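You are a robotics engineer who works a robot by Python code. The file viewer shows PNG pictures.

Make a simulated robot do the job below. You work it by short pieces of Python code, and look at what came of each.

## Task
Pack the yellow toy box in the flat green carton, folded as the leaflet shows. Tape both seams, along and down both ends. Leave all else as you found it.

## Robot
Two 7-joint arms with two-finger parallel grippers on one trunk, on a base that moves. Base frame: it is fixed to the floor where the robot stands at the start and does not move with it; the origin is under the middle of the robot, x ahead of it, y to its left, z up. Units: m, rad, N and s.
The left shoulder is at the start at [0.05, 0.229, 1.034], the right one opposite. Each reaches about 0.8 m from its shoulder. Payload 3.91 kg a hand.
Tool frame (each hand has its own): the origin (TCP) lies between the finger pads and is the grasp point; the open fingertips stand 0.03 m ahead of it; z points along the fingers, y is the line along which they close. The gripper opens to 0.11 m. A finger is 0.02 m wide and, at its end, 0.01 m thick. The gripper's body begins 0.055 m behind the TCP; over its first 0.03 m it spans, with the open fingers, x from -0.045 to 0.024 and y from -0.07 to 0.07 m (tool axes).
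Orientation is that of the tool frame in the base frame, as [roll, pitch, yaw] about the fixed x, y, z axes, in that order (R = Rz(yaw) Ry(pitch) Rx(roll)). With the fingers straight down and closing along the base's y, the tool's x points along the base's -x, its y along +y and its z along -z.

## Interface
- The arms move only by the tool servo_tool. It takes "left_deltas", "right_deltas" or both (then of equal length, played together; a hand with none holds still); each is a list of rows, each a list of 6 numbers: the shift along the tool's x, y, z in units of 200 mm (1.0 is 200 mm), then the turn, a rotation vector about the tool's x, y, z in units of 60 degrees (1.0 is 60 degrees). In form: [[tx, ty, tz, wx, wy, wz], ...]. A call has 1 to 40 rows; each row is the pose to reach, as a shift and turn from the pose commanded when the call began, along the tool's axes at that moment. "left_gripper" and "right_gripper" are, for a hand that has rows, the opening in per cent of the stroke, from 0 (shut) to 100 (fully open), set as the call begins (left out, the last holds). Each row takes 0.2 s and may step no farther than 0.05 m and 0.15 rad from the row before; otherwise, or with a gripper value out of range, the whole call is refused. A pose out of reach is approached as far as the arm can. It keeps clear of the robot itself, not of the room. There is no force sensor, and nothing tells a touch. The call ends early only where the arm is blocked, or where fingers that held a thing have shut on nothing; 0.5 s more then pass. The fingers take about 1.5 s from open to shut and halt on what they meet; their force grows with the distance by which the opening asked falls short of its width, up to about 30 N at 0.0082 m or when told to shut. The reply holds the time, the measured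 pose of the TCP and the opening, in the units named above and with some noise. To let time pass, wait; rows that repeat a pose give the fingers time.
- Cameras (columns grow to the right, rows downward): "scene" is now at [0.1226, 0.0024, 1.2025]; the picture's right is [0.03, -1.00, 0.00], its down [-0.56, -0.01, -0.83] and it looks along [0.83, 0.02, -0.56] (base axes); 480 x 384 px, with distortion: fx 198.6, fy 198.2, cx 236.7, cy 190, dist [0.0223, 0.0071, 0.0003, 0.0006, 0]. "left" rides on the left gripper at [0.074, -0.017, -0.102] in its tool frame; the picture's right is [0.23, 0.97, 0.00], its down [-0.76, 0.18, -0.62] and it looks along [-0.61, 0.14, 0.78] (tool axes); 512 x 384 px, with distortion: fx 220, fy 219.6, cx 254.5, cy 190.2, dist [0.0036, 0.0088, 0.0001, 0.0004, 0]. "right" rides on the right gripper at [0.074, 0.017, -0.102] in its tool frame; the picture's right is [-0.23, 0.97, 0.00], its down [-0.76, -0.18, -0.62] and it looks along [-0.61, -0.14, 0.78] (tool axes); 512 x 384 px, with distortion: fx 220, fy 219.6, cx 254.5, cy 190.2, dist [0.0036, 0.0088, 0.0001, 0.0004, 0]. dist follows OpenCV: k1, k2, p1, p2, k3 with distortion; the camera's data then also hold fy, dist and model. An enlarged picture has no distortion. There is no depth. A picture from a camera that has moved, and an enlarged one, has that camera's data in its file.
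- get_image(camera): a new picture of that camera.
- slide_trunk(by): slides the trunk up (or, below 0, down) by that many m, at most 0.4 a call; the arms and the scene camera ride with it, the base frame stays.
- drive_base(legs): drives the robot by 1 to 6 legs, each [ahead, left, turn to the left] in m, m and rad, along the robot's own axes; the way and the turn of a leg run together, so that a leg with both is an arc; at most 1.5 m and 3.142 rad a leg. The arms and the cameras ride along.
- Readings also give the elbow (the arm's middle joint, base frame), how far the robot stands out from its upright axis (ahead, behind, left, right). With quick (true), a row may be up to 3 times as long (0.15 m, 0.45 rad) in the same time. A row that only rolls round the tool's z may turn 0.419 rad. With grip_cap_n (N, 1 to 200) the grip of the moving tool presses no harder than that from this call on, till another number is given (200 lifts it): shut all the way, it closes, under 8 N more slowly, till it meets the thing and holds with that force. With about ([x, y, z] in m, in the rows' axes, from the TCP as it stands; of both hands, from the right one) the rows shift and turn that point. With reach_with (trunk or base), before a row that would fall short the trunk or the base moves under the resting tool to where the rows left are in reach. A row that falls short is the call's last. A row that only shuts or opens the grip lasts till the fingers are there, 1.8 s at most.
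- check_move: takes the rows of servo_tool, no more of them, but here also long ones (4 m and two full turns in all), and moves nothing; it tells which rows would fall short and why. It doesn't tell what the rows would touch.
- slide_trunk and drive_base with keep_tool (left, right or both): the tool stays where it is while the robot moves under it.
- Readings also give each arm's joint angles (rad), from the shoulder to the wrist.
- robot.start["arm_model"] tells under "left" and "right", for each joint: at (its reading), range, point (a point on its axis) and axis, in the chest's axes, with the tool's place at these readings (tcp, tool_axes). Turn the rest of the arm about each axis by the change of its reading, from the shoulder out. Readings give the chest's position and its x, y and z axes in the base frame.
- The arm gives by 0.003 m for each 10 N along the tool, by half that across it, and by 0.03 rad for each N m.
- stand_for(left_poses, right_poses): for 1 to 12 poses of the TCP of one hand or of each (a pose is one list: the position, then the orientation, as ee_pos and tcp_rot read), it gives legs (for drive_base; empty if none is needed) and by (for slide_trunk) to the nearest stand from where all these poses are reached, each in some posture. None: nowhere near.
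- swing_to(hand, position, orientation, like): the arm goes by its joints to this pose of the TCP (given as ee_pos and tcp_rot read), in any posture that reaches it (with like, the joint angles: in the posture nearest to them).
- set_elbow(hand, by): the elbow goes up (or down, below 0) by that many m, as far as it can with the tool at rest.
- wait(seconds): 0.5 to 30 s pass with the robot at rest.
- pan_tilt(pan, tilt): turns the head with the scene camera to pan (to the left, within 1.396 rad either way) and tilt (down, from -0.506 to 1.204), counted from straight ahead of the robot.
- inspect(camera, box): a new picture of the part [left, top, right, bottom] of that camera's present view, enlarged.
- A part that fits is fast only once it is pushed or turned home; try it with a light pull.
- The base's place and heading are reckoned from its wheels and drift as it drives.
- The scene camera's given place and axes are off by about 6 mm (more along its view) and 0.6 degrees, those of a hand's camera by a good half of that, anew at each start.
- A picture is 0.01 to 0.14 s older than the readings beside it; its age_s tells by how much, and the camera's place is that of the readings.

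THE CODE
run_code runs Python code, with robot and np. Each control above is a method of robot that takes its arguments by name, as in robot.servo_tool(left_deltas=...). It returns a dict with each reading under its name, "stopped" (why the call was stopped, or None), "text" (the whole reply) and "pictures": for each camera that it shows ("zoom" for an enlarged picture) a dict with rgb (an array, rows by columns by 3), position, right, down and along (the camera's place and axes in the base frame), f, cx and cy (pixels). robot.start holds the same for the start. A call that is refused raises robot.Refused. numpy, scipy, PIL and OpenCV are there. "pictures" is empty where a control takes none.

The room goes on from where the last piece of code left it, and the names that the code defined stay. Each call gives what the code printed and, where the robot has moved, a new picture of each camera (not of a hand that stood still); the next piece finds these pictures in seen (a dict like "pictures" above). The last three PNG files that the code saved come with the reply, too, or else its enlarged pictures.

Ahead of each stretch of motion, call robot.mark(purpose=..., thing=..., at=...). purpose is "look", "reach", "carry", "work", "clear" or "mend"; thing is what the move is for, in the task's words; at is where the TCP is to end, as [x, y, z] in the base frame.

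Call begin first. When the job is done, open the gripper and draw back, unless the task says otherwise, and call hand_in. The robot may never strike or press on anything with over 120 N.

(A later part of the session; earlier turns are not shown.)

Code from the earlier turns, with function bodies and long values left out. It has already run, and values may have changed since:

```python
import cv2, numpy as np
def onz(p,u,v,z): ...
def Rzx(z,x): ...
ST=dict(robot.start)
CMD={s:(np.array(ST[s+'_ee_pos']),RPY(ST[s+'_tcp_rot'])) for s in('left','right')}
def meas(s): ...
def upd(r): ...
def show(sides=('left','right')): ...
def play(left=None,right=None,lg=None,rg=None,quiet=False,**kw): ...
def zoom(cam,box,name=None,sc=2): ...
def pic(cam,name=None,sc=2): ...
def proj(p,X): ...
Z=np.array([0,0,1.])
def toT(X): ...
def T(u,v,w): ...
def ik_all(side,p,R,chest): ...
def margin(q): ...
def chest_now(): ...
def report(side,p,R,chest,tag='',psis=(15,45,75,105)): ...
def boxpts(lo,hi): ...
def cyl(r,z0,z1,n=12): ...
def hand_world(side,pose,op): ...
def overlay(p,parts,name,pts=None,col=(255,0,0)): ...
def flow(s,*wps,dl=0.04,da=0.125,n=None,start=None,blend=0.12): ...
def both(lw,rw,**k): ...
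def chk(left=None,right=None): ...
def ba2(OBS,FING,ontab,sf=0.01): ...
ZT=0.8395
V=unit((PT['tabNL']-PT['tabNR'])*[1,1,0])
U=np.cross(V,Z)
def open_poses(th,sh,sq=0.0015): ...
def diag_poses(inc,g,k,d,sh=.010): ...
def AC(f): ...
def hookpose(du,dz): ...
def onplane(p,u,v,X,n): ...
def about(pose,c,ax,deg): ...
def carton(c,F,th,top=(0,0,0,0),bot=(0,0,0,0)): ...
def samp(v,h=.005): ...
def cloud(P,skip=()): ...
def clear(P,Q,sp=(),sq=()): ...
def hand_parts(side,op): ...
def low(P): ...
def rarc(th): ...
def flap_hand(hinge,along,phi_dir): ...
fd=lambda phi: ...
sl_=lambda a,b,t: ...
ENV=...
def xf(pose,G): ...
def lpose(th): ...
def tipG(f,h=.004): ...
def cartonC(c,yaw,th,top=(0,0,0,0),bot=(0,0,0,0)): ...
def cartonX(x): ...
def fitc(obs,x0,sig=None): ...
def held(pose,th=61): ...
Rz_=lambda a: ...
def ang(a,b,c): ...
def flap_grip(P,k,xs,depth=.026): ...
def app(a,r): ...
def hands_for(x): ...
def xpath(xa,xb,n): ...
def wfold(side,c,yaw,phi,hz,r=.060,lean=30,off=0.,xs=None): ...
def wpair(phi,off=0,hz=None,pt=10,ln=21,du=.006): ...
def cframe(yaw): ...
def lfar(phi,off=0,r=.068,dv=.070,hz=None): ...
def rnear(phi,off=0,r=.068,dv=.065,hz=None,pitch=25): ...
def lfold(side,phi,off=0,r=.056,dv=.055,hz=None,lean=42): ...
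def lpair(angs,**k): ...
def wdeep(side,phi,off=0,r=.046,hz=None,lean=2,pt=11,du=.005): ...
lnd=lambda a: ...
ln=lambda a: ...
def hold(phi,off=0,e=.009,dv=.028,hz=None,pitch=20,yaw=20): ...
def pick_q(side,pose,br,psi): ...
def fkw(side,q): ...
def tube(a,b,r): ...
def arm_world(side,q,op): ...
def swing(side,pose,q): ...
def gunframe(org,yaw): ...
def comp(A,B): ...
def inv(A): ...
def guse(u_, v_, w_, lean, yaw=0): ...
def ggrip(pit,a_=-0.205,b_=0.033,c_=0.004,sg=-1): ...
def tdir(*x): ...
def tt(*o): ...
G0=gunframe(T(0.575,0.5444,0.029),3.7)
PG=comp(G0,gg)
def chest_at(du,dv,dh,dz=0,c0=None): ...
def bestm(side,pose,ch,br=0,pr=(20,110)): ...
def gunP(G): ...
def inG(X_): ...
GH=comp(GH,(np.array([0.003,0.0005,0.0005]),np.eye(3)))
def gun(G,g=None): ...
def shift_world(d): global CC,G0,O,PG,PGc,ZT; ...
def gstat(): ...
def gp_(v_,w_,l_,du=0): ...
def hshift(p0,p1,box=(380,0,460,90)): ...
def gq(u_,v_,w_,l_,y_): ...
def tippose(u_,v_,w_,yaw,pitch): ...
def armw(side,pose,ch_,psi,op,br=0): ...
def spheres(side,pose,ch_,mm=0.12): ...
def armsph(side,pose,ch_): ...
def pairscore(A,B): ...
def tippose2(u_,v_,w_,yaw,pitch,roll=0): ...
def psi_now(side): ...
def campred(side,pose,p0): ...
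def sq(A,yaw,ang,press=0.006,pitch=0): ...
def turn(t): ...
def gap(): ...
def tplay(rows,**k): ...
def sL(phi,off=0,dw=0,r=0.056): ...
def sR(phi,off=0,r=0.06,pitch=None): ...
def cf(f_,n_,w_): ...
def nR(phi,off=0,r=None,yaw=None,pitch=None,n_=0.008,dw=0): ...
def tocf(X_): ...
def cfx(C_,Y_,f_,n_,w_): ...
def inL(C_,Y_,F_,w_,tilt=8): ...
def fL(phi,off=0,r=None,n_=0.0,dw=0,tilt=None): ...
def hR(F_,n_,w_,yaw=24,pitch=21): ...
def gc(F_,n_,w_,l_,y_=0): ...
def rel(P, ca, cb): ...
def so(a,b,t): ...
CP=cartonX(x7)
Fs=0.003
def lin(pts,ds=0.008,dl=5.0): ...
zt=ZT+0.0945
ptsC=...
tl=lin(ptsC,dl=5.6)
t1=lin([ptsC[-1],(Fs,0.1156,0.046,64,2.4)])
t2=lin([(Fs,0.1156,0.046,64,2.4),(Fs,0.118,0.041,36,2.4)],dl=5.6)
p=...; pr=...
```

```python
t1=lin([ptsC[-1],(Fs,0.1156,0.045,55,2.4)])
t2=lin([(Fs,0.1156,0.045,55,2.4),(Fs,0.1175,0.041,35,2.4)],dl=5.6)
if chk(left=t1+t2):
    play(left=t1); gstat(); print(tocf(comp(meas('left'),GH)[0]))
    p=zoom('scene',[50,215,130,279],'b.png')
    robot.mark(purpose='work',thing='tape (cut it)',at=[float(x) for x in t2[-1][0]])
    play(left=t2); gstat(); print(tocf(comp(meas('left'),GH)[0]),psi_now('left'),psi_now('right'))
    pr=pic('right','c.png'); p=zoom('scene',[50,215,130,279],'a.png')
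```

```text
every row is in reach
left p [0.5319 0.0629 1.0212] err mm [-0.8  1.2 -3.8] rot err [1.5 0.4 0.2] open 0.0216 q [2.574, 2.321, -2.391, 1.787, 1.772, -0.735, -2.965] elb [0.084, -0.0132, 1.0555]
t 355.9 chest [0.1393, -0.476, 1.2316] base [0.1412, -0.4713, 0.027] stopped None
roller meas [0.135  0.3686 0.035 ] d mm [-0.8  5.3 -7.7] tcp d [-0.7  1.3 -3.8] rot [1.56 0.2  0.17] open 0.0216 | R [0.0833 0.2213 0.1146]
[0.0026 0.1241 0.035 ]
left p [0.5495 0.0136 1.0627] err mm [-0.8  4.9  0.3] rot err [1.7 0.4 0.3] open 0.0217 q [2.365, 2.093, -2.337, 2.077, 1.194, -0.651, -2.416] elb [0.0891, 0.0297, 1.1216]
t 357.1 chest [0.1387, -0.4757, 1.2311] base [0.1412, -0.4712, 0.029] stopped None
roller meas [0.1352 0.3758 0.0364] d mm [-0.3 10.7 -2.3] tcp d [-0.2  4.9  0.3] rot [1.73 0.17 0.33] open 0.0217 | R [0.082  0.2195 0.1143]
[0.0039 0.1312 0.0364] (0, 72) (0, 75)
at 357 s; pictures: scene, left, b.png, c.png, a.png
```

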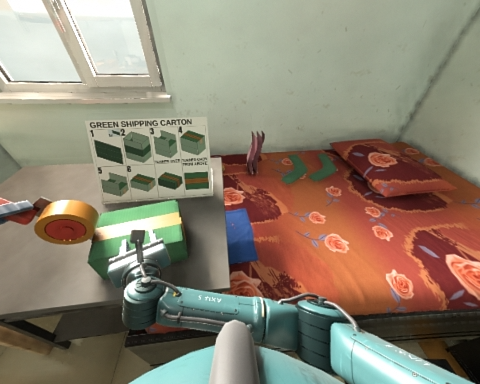

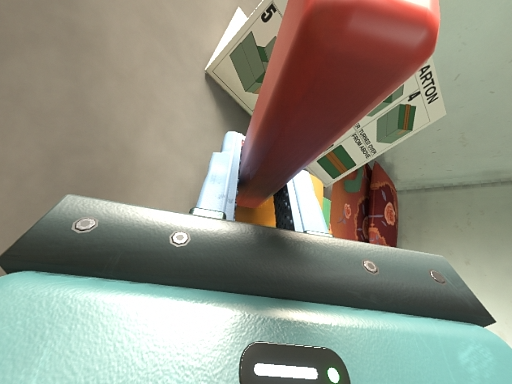

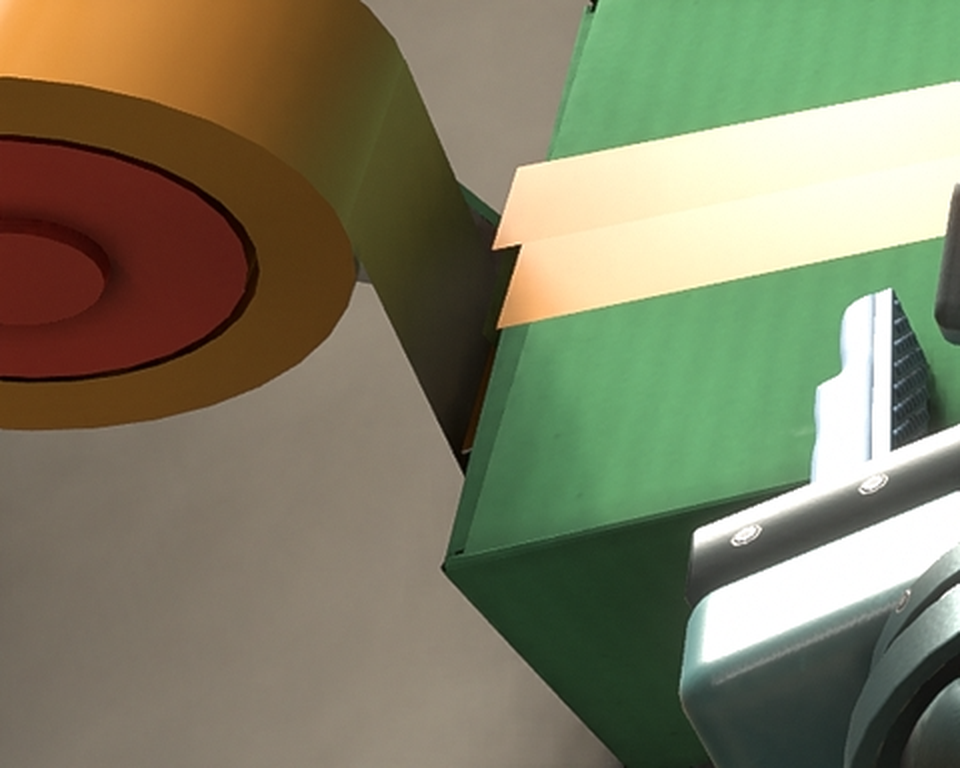

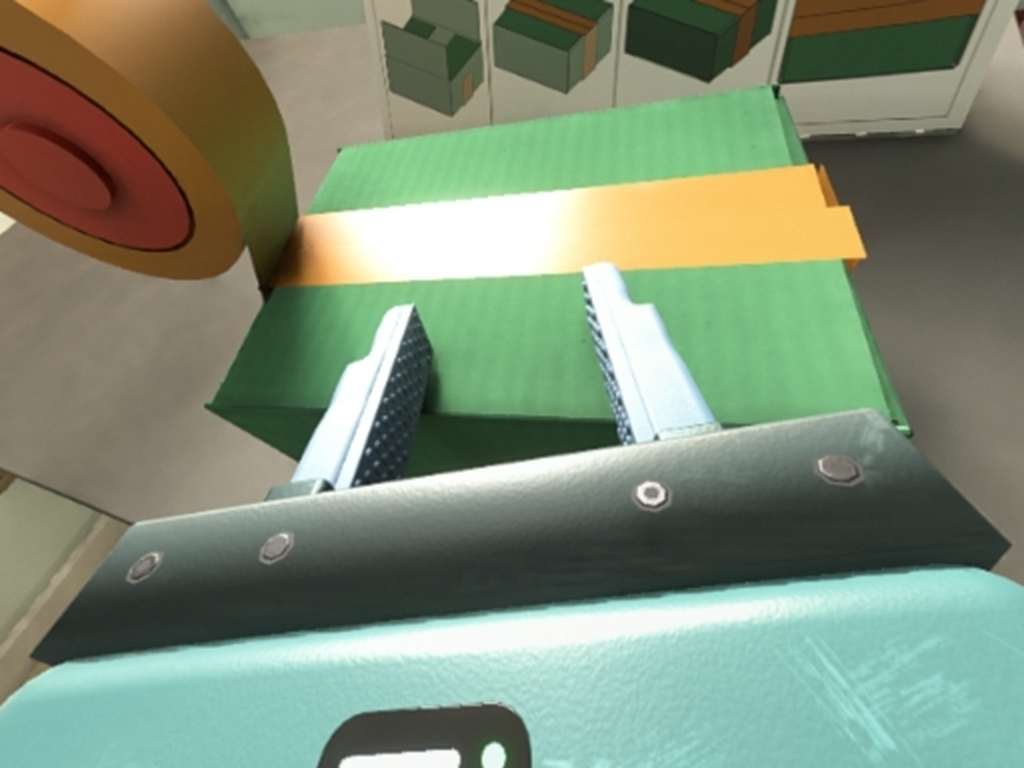

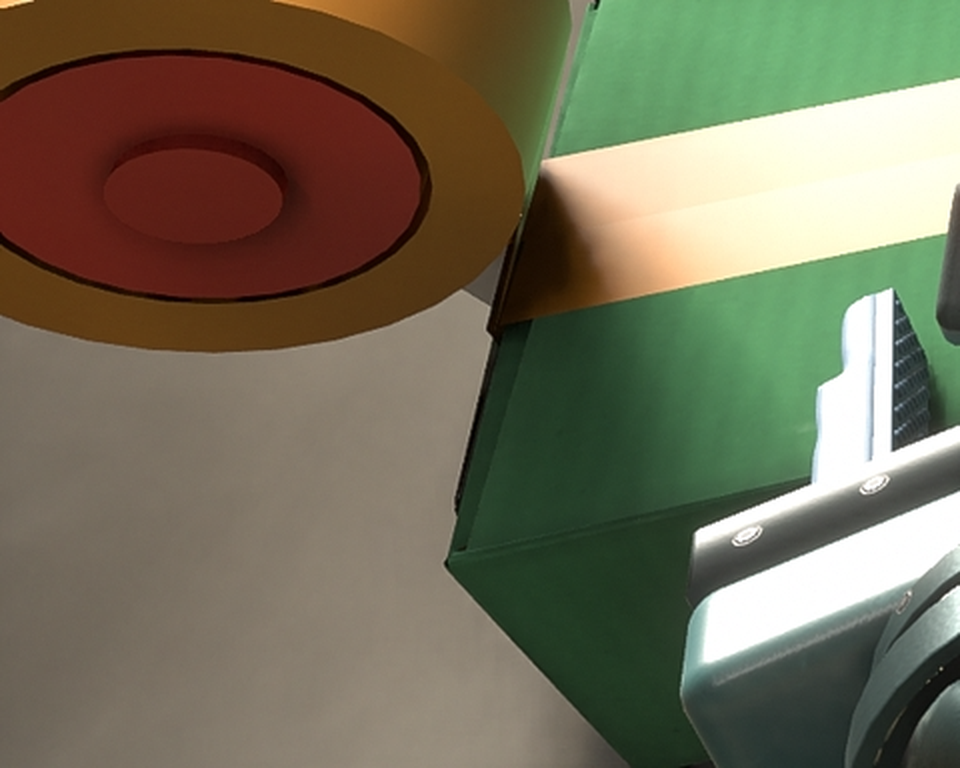

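```python
Pa=gc(Fs,0.175,0.055,42,2.4)
robot.mark(purpose='clear',thing='tape gun (off the carton)',at=[float(x) for x in Pa[0]])
play(left=flow('left',gc(Fs,0.14,0.041,35,2.4),Pa,dl=0.014)); gstat(); print(tocf(comp(meas('left'),GH)[0]),psi_now('left'),psi_now('right'))
pr=pic('right','c.png'); p=zoom('scene',[30,205,130,285],'a.png'); pl=zoom('left',[160,120,380,285],'b.png')
```

```text
left p [0.5272 0.0851 1.0644] err mm [-0.5  0.3  0.1] rot err [-0.1  0.2  0.2] open 0.0216 q [2.255, 2.121, -2.183, 1.836, 1.787, -0.635, -2.909] elb [0.0701, 0.0263, 1.1288]
t 359.7 chest [0.1394, -0.4763, 1.2309] base [0.1412, -0.4713, 0.027] stopped None
roller meas [0.1257 0.4222 0.0529] d mm [-0.7  0.3  0.2] tcp d [-0.5  0.4  0.1] rot [-0.06  0.17  0.16] open 0.0216 | R [0.0824 0.2194 0.114 ]
[0.0019 0.1785 0.0529] (0, 66) (0, 75)
at 360 s; pictures: scene, left, c.png, a.png, b.png
```

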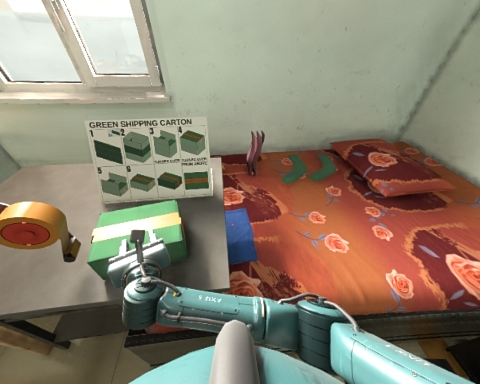

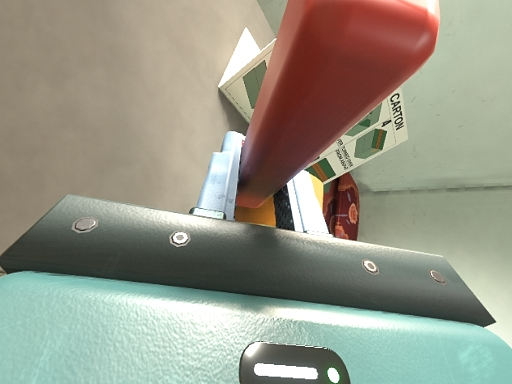

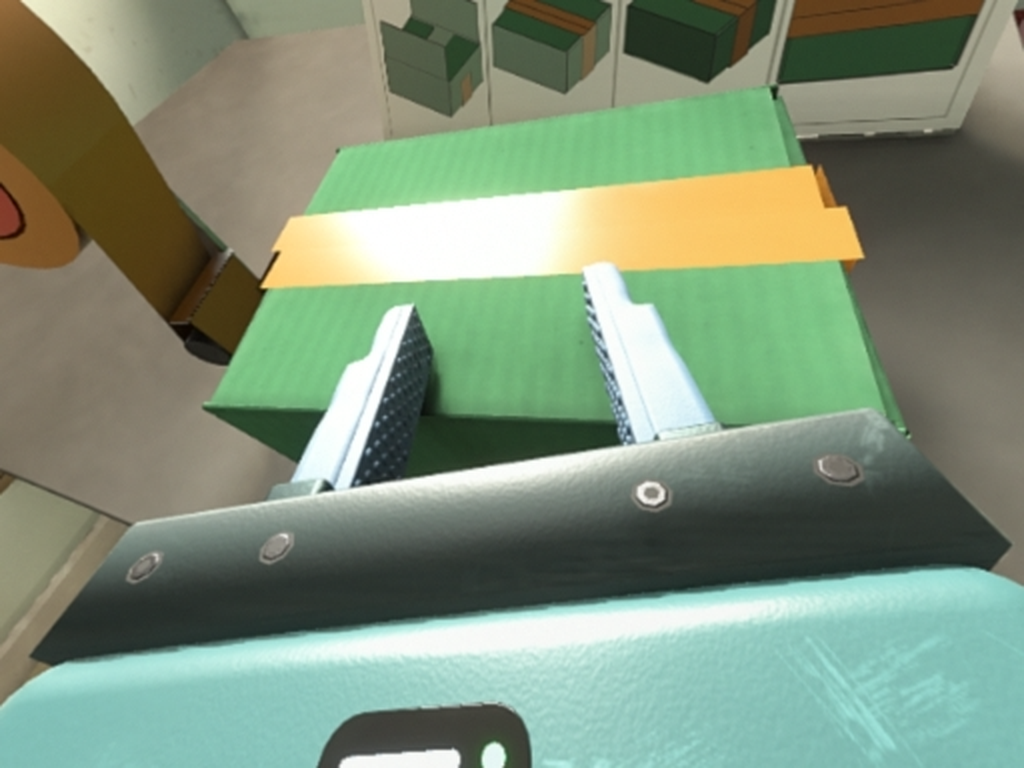

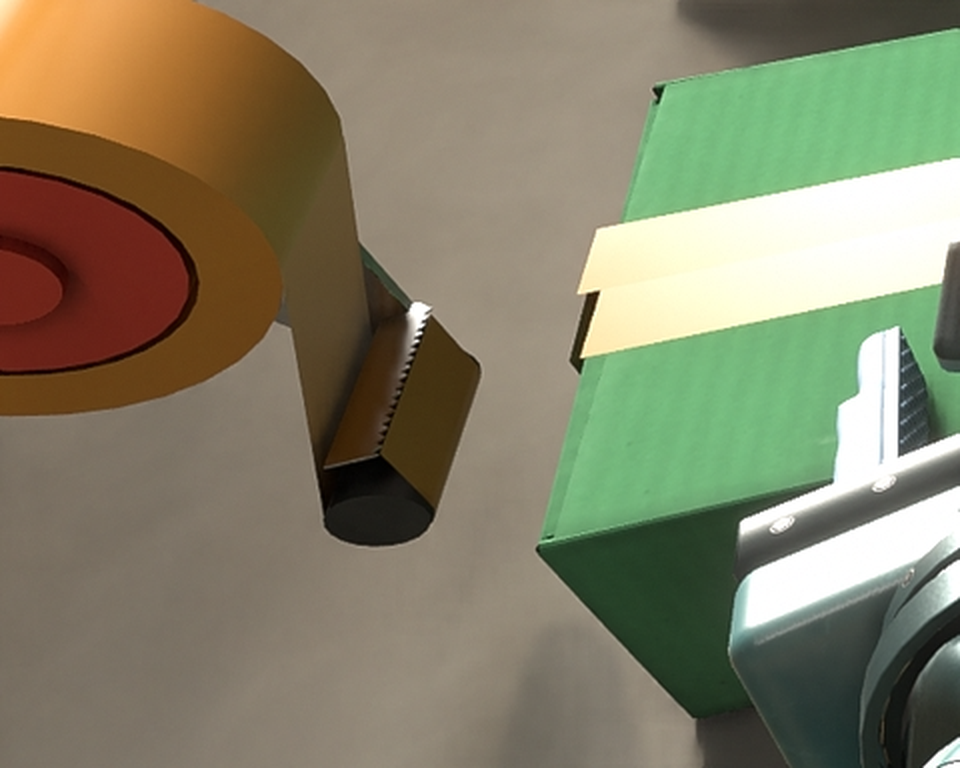

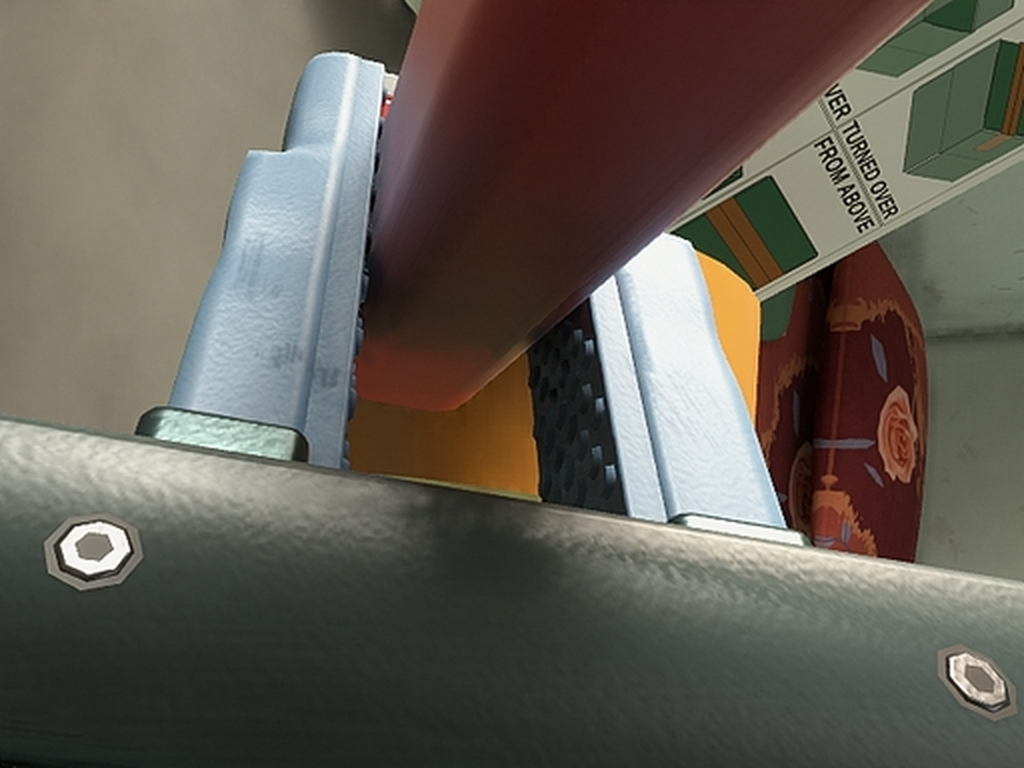

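```python
ch0=chest_now(); print(toT(ch0[0]))
du2,dv2,dh2=0.015,0.42,5.5
ch1=chest_at(du2,dv2,dh2,0); print(toT(ch1[0]))
RR=(T(-0.005,-0.19,0.215),Rzx(tdir(.60,.58,-.55),Z))
LU=(T(0.20,0.58,0.32),gq(0.2,0.55,0.12,12,6)[1])
print(toT(comp(LU,GH)[0]),toT(rel(RR,ch0,ch1)[0]))
Hm=meas('right')
tr_=[(Hm[0]-0.002*Z,Hm[1])]+flow('right',(Hm[0]+0.05*Z-0.015*U,Hm[1]),RR,start=(Hm[0],Hm[1]))
tl=flow('left',LU,n=len(tr_))
chk(left=tl,right=tr_)
print([clear(hand_world('right',p,0.053),CP) for p in tr_])
print([clear(gunP(comp(p,GH)),{**CP,'table':ENV['table'],'leaf':ENV['leaf']}) for p in tl[::2]])
print(bestm('right',RR,ch0))
for t in np.linspace(0,1,7):
    c=chest_at(du2*t,dv2*t,dh2*t,0); print(bestm('left',LU,c,pr=(40,100)),np.round(ik_all('left',*LU,c)[0][0,33],2),clear(hand_world('right',rel(RR,ch0,c),0.053),{**CP,**gunP(comp(LU,GH))}))
print(bestm('left',PG,ch1))
```

```text
[-0.3567  0.0172  0.3916]
[-0.3417  0.4372  0.3916]
[0.2102 0.5715 0.1156] [0.0282 0.2647 0.215 ]
every row is in reach
['0 f-tip/t0', '10 f+tip/t0', '39 f+tip/t0', '47 f+tip/t0', '51 f+tip/t0', '>60', '>60', '>60', '>60', '>60', '>60', '>60', '>60', '>60', '>60']
['32 tape/w3', '46 tape/w3', '55 roller/table', '>60', '>60', '>60', '>60', '>60']
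(0.04, 21)
(-0.03, 81) [ 0.07  1.33  0.33  1.46  1.42 -0.99 -3.05] >60
(0.33, 99) [ 0.14  1.3   0.23  1.7   1.24 -1.02 -2.77] >60
(0.63, 90) [ 0.36  1.27 -0.03  1.88  1.07 -1.07 -2.52] >60
(0.51, 51) [ 0.68  1.21 -0.38  2.01  0.92 -1.17 -2.29] >60
(0.43, 42) [ 0.96  1.09 -0.71  2.08  0.79 -1.28 -2.08] >60
(0.41, 48) [ 1.16  0.91 -0.94  2.1   0.69 -1.41 -1.92] >60
(0.45, 66) [ 1.27  0.7  -1.1   2.06  0.61 -1.52 -1.78] >60
(0.47, 90)
at 360 s; pictures: scene
```

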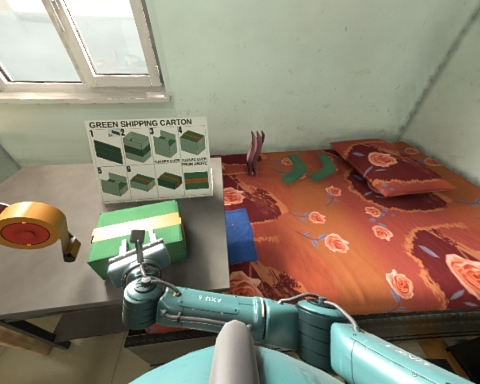

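```python
RR=(T(0.035,-0.27,0.21),Rzx(tdir(.68,.42,-.60),Z))
LU=(T(0.19,0.50,0.33),gq(0.2,0.55,0.12,8,6)[1])
print(toT(comp(LU,GH)[0]),toT(rel(RR,ch0,ch1)[0]),bestm('right',RR,ch0))
tr_=[(Hm[0]-0.002*Z,Hm[1])]+flow('right',(Hm[0]+0.05*Z-0.015*U,Hm[1]),RR,start=(Hm[0],Hm[1]))
tl=flow('left',LU,n=len(tr_))
print([clear(gunP(comp(p,GH)),{**CP,'table':ENV['table'],'leaf':ENV['leaf']}) for p in tl[::2]])
print([bestm('left',LU,chest_at(du2*t,dv2*t,dh2*t,0),pr=(40,100)) for t in np.linspace(0,1,7)])
ok=all(c=='>60' or int(c.split()[0])>20 for c in [clear(gunP(comp(p,GH)),CP) for p in tl])
if ok and chk(left=tl,right=tr_):
    robot.mark(purpose='clear',thing='green carton',at=[float(x) for x in RR[0]])
    play(left=tl,right=tr_); print(psi_now('left'),psi_now('right'))
    p=zoom('scene',[80,190,200,286],'a.png'); pr=pic('right','b.png')
```

```text
[0.1987 0.5057 0.1254] [0.0757 0.1889 0.21  ] (0.19, 90)
['29 tape/w3', '34 tape/t2', '40 tape/t2', '48 tape/w3', '57 tape/w3', '>60', '>60', '>60']
[(0.4, 99), (0.57, 81), (0.45, 45), (0.39, 48), (0.38, 57), (0.44, 75), (0.55, 96)]
every row is in reach
left p [0.6256 0.0671 1.1701] err mm [ 0.5 -0.8  0.8] rot err [-0.  -0.1  0.2] open 0.0216 q [2.187, 1.648, -1.991, 1.791, 1.299, -0.852, -2.637] elb [0.1765, 0.0661, 1.2226]
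right p [ 0.5638 -0.7175  1.0474] err mm [ 1.4 -2.4 -1.9] rot err [-0.4  0.1 -0.1] open 0.0531 q [0.703, 1.546, -0.974, 2.328, 1.105, -0.485, -2.819] elb [0.2278, -1.0131, 1.2207]
t 364.0 chest [0.1408, -0.4756, 1.2308] base [0.1412, -0.4713, 0.027] stopped None
(0, 90) (0, 90)
at 364 s; pictures: scene, right, left, a.png, b.png
```

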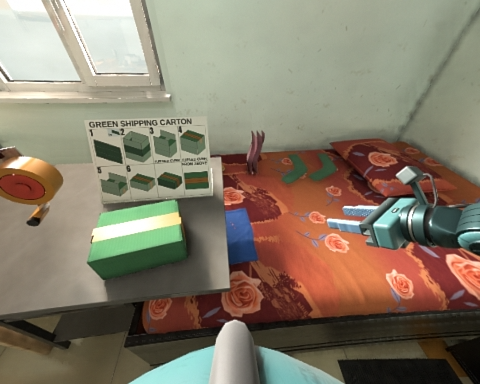

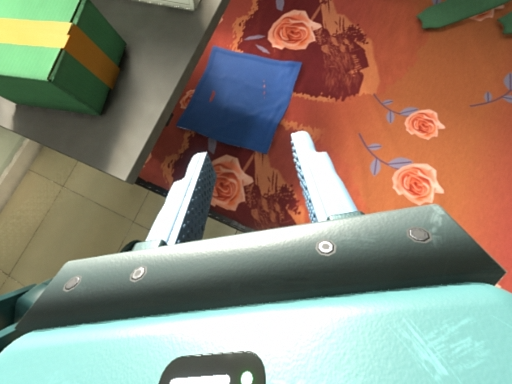

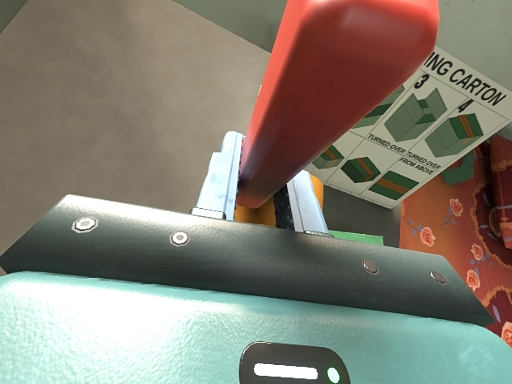

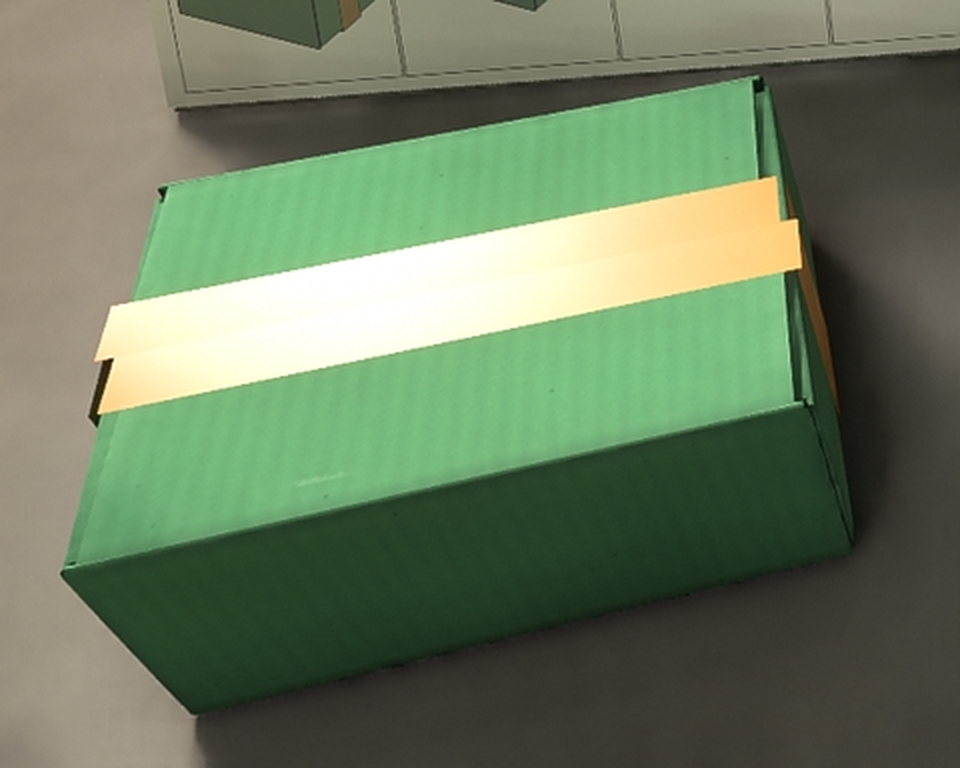

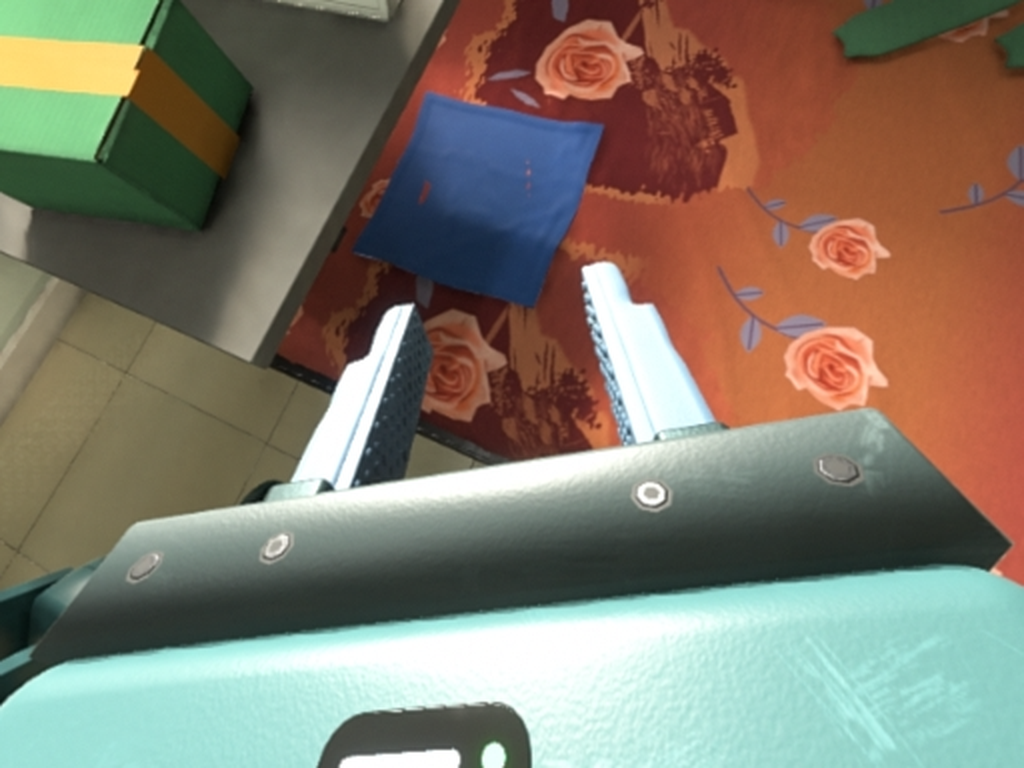

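```python
zoom('right',[0,0,170,128],'c.png')
hd=0.027+np.radians(dh2)/2
d=du2*U+dv2*V
leg=[float(d[0]*np.cos(hd)+d[1]*np.sin(hd)),float(-d[0]*np.sin(hd)+d[1]*np.cos(hd)),float(np.radians(dh2))]
print(leg)
robot.mark(purpose='carry',thing='tape gun',at=[float(x) for x in PG[0]])
offR=comp(inv(meas('right')),CMD['right'])
r=robot.drive_base(legs=[leg],keep_tool='left'); upd(r); print(r['stopped'])
CMD['right']=comp(meas('right'),offR); show(); CMD['left']=meas('left')
print(psi_now('left'),psi_now('right'))
p=pic('scene'); overlay(p,{**gun(comp(meas('left'),GH)),'leaf':ENV['leaf'],'w3':CP['w3']},'a.png')
c=proj(p,T(*cf(0,0.08,0.05)))[0]/2
pz=zoom('scene',[c[0]-45,c[1]-36,c[0]+45,c[1]+36],'b.png')
import shutil; shutil.copy('c.png','d.png')
```

```text
[-0.0033860090860177022, 0.420254131380608, 0.09599310885968812]
None
left p [0.6251 0.0604 1.1688] err mm [ 0.  -7.5 -0.5] rot err [ 0.1 -0.   0.1] open 0.0216 q [2.019, 0.443, -1.895, 1.976, 0.92, -1.302, -1.267] elb [0.3753, 0.3195, 1.3499]
right p [ 0.5518 -0.2612  1.0455] err mm [ 1.6 -2.3 -1.9] rot err [-0.4  0.  -0.1] open 0.0531 q [0.702, 1.546, -0.974, 2.328, 1.103, -0.485, -2.819] elb [0.2456, -0.5879, 1.2225]
t 372.8 chest [0.1076, -0.0627, 1.2308] base [0.1095, -0.0607, 0.125] stopped None
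(0, 108) (0, 87)
at 373 s; pictures: scene, right, left, a.png, b.png, d.png
```

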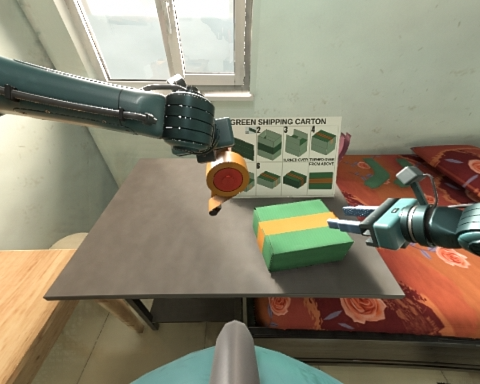

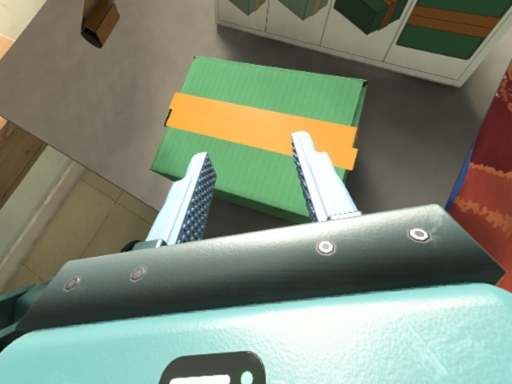

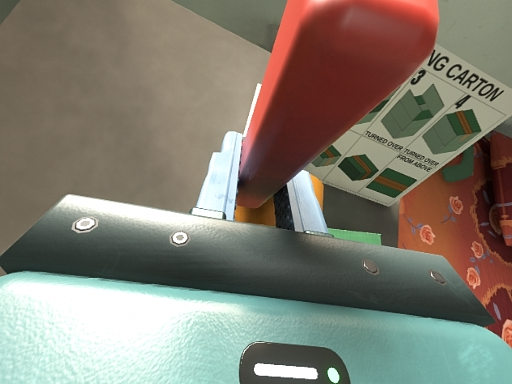

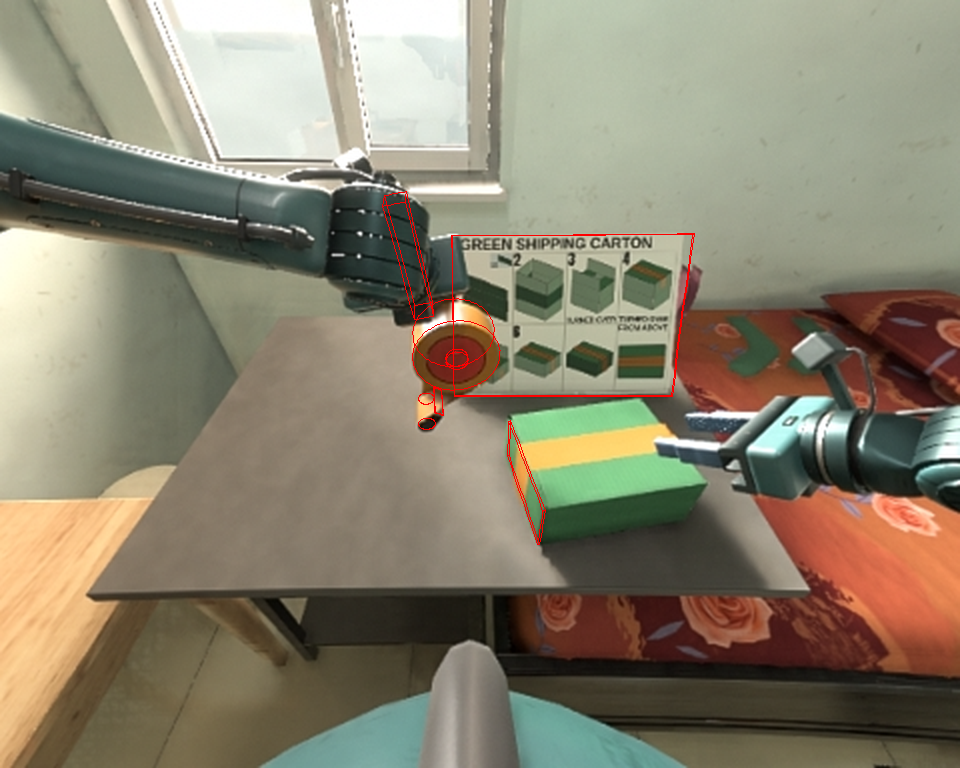

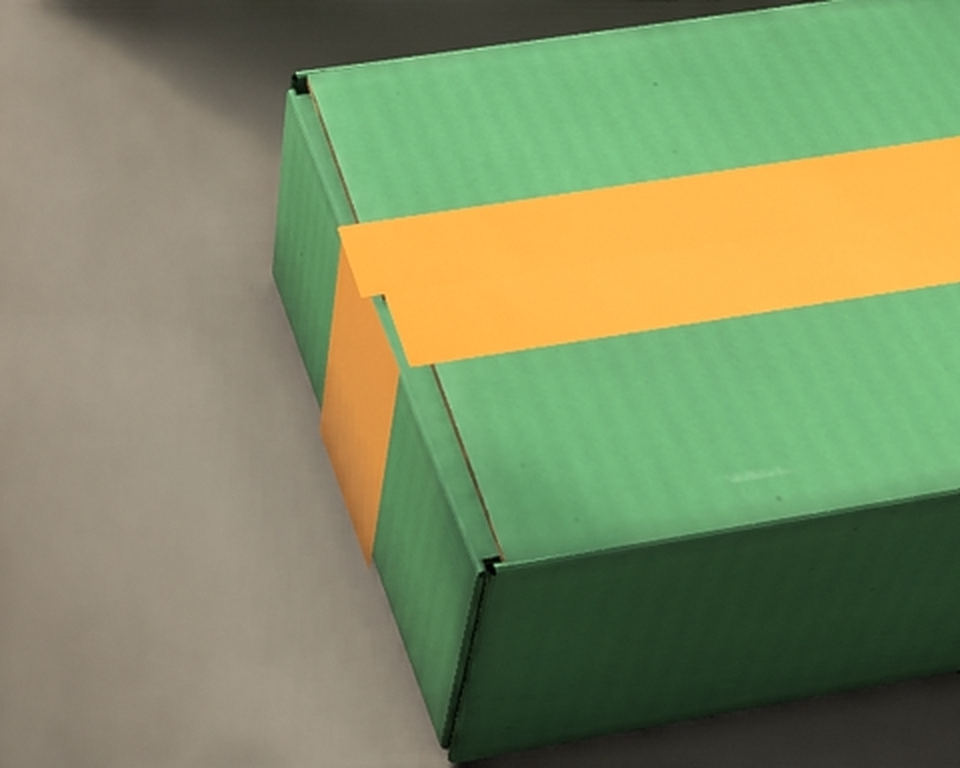

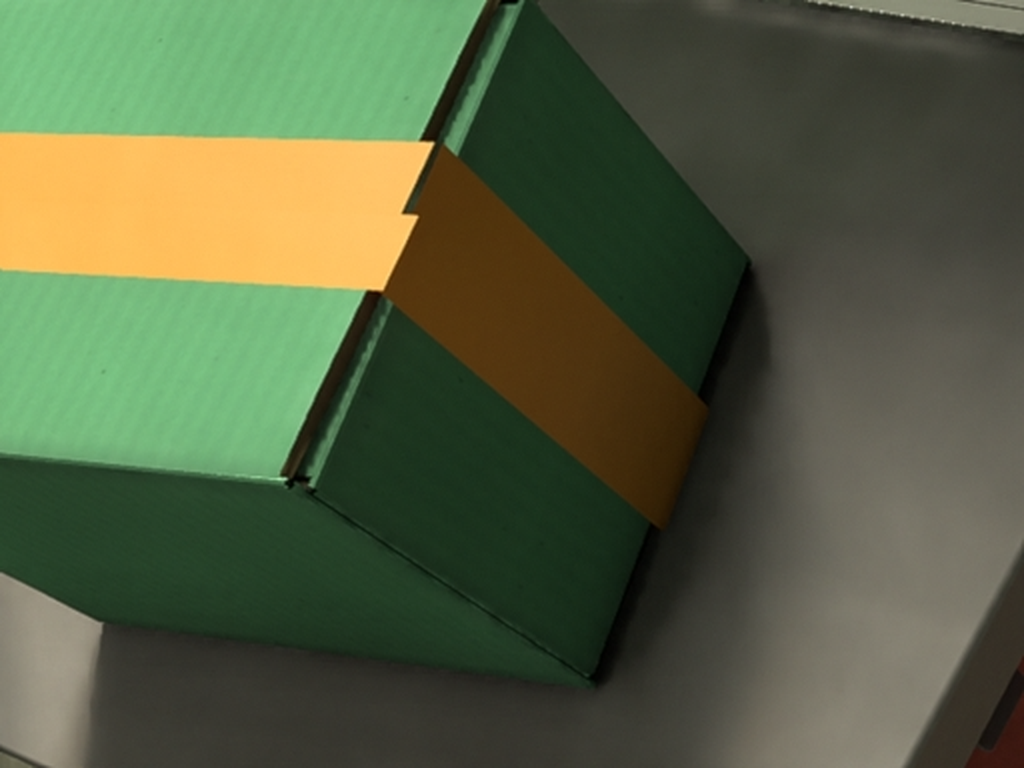

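```python
Rc=CMD['left'][1]
w=[(T(0.195,0.59,0.315),so(PG[1],Rc,0.62)),(T(0.26,0.62,0.20),so(PG[1],Rc,0.13)),(PG[0]+0.05*Z,PG[1]),(PG[0]+0.018*Z,PG[1])]
trc=flow('left',*w); print(len(trc))
RA=arm_world('right',ST['right_joint angles'],0.053)
cl=[clear(gunP(comp(p,GH)),{'leaf':ENV['leaf'],**CP,**RA,'table':ENV['table']}) for p in trc]; print([c for c in cl if c!='>60'])
ok=all(c=='>60' or 'table' in c or int(c.split()[0])>25 for c in cl)
if ok and chk(left=trc+[PG]):
    play(left=trc+[(PG[0]+h*Z,PG[1]) for h in (0.010,0.004,0.001)]); gstat()
    p=pic('scene'); c=proj(p,G0[0]-0.13*U)[0]/2
    pz=zoom('scene',[c[0]-45,c[1]-36,c[0]+45,c[1]+36]); overlay(pz,gun(G0),'a.png')
```

```text
28
['55 roller/leaf', '46 roller/leaf', '41 roller/leaf', '39 roller/leaf', '41 roller/leaf', '48 roller/leaf', '59 roller/leaf', '58 plate/table', '28 plate/table', '16 plate/table']
every row is in reach
left p [0.799  0.1571 0.8772] err mm [-0.4  3.5 -0.1] rot err [-0.1  0.1 -0.1] open 0.0216 q [1.185, 0.112, -1.431, 0.588, 0.836, -0.798, 0.777] elb [0.4134, 0.2215, 1.1151]
t 380.2 chest [0.109, -0.062, 1.2299] base [0.1095, -0.0606, 0.125] stopped None
roller meas [0.5768 0.547  0.028 ] d mm [-0.1  3.1 -0.3] tcp d [-0.   3.6 -0.1] rot [-0.12  0.07 -0.13] open 0.0216 | R [0.0784 0.1823 0.2063]
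at 380 s; pictures: scene, left, a.png
```

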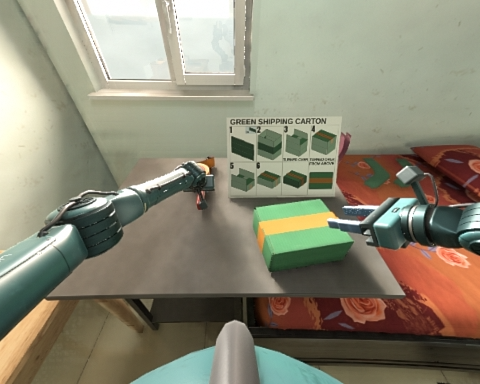

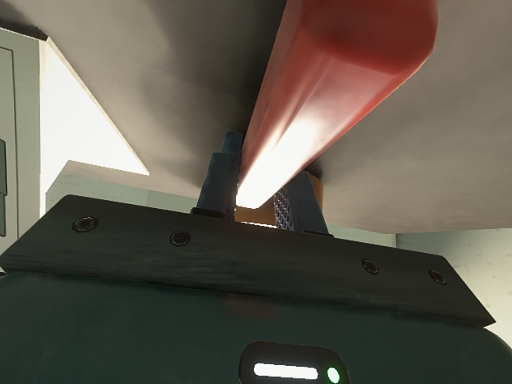

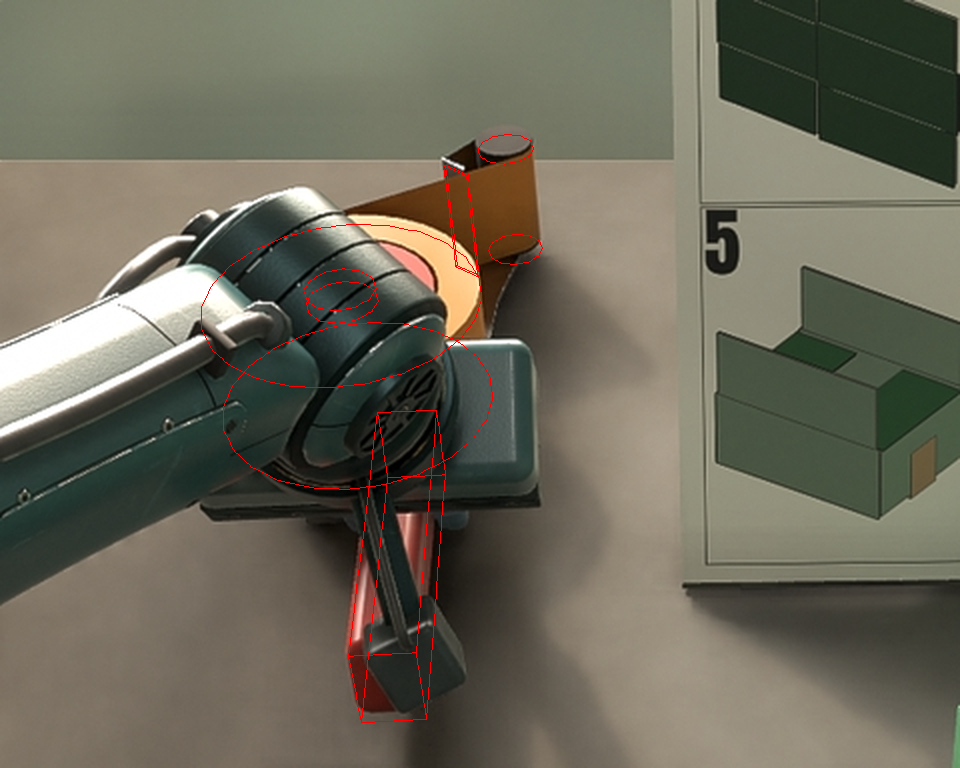

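```python
LE=(T(0.17,0.60,0.20),PG[1])
RE=(CMD['right'][0]-0.07*V+0.03*Z,CMD['right'][1])
robot.mark(purpose='clear',thing='tape gun',at=[float(x) for x in LE[0]])
play(left=[PG],lg=44,quiet=True)
tl=flow('left',(PG[0]-0.02*PG[1][:,2]+0.05*Z,PG[1]),LE); tr_=flow('right',RE,n=len(tl))
if chk(left=tl,right=tr_):
    play(left=tl,right=tr_)
p=pic('scene'); overlay(p,{**gun(G0),'leaf':ENV['leaf']},'a.png')
zoom('scene',[215,110,365,290],'b.png')
zoom('scene',[160,140,250,215],'c.png')
```

```text
every row is in reach
left p [0.5942 0.1672 1.0388] err mm [ 0.8  2.4 -0.5] rot err [-0.1  0.1 -0.1] open 0.0486 q [1.342, 0.794, -1.431, 2.025, 0.813, -1.435, 1.302] elb [0.3289, 0.4039, 1.1796]
right p [ 0.5593 -0.3307  1.0778] err mm [ 0.8 -2.3  0.4] rot err [-0.4  0.   0.1] open 0.0531 q [-0.175, 2.258, -0.429, 2.22, 1.121, 0.272, -2.534] elb [0.2684, -0.5231, 1.4162]
t 385.5 chest [0.1076, -0.0614, 1.2299] base [0.1095, -0.0606, 0.125] stopped None
at 386 s; pictures: scene, right, left, a.png, b.png, c.png
```

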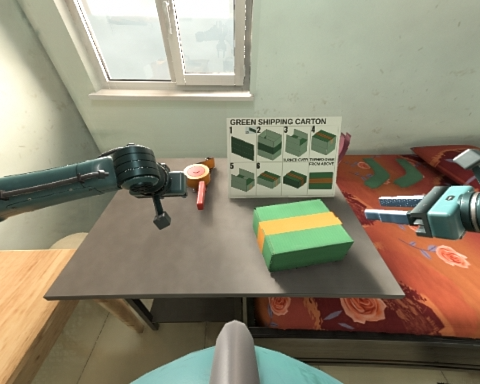

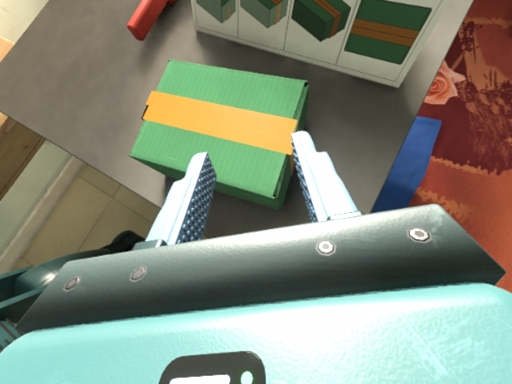

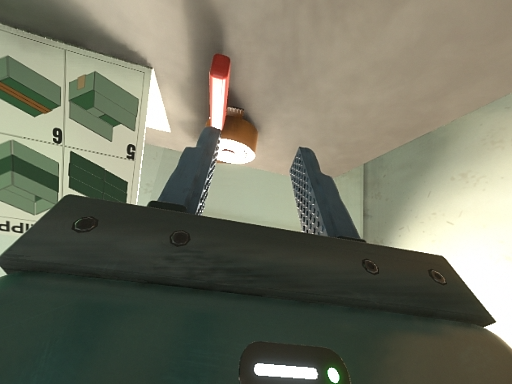

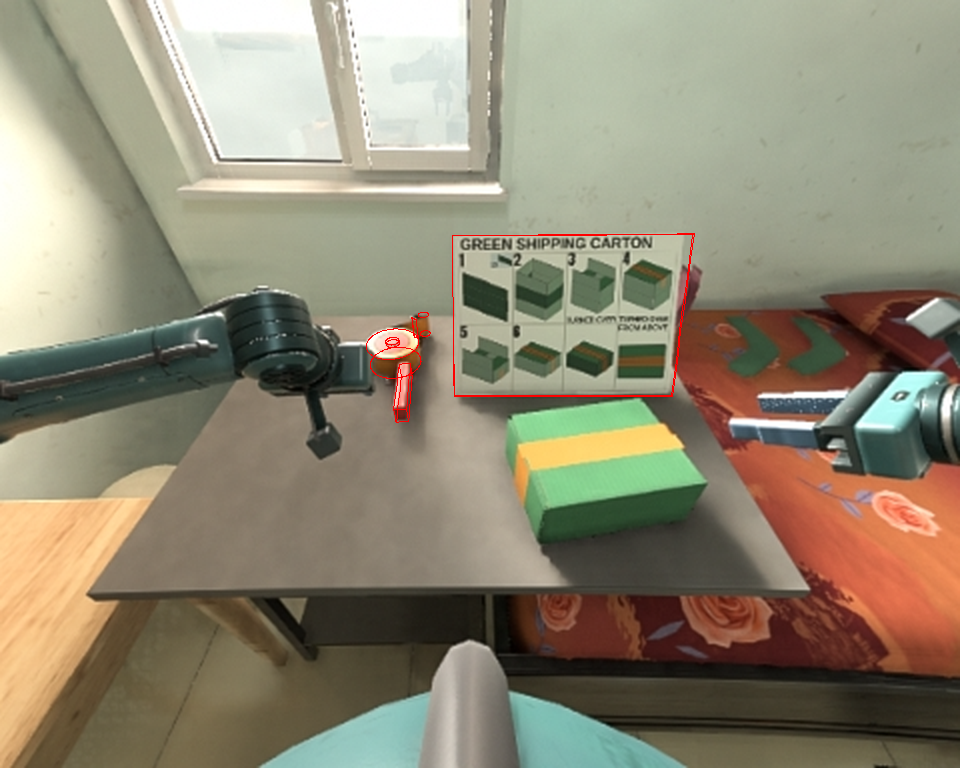

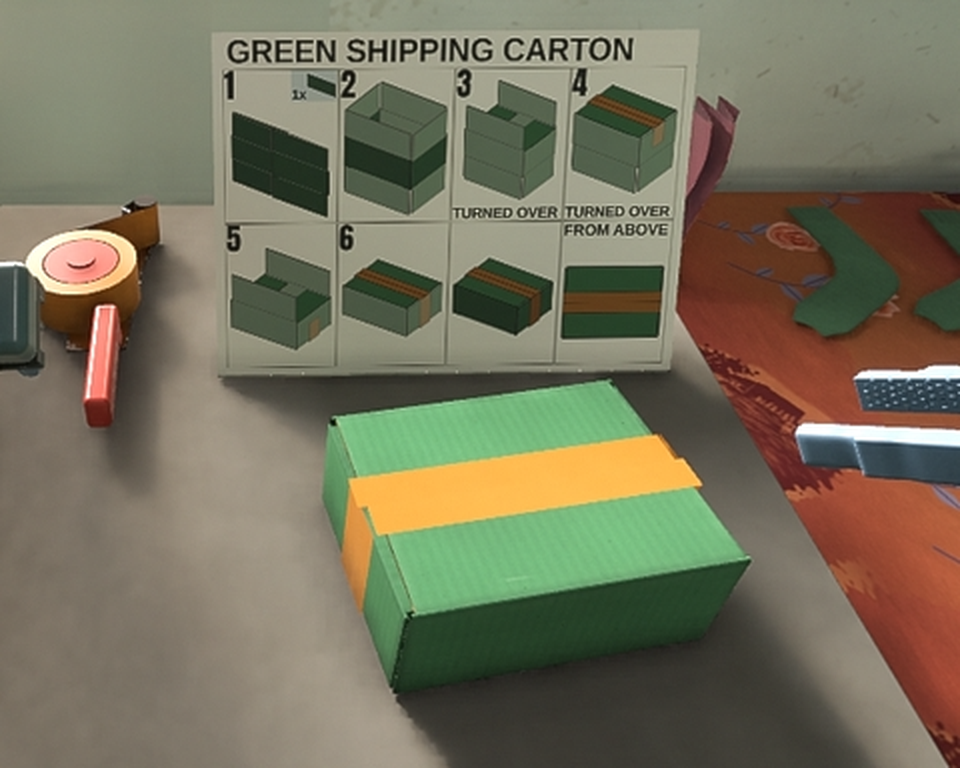

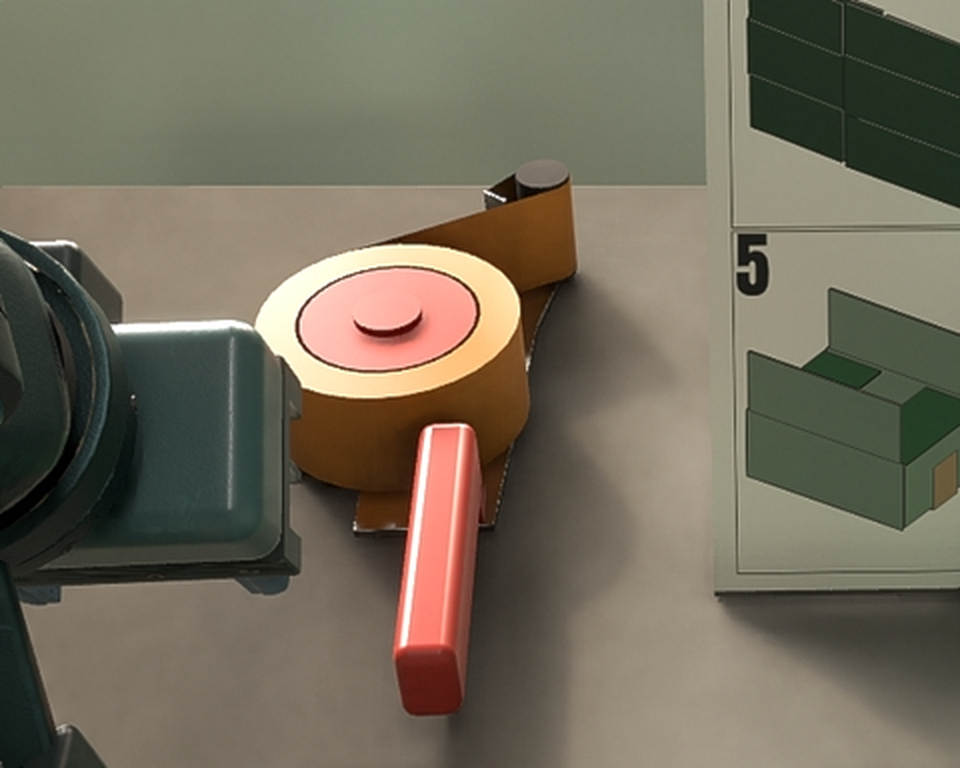

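```python
ps=dict(robot.start['pictures']['scene']); ps['cam']='scene'
overlay(ps,{**gun(G0),'leaf':ENV['leaf']},'a.png')
pic('scene','b.png')
```

```text
at 386 s; pictures: a.png, b.png
```

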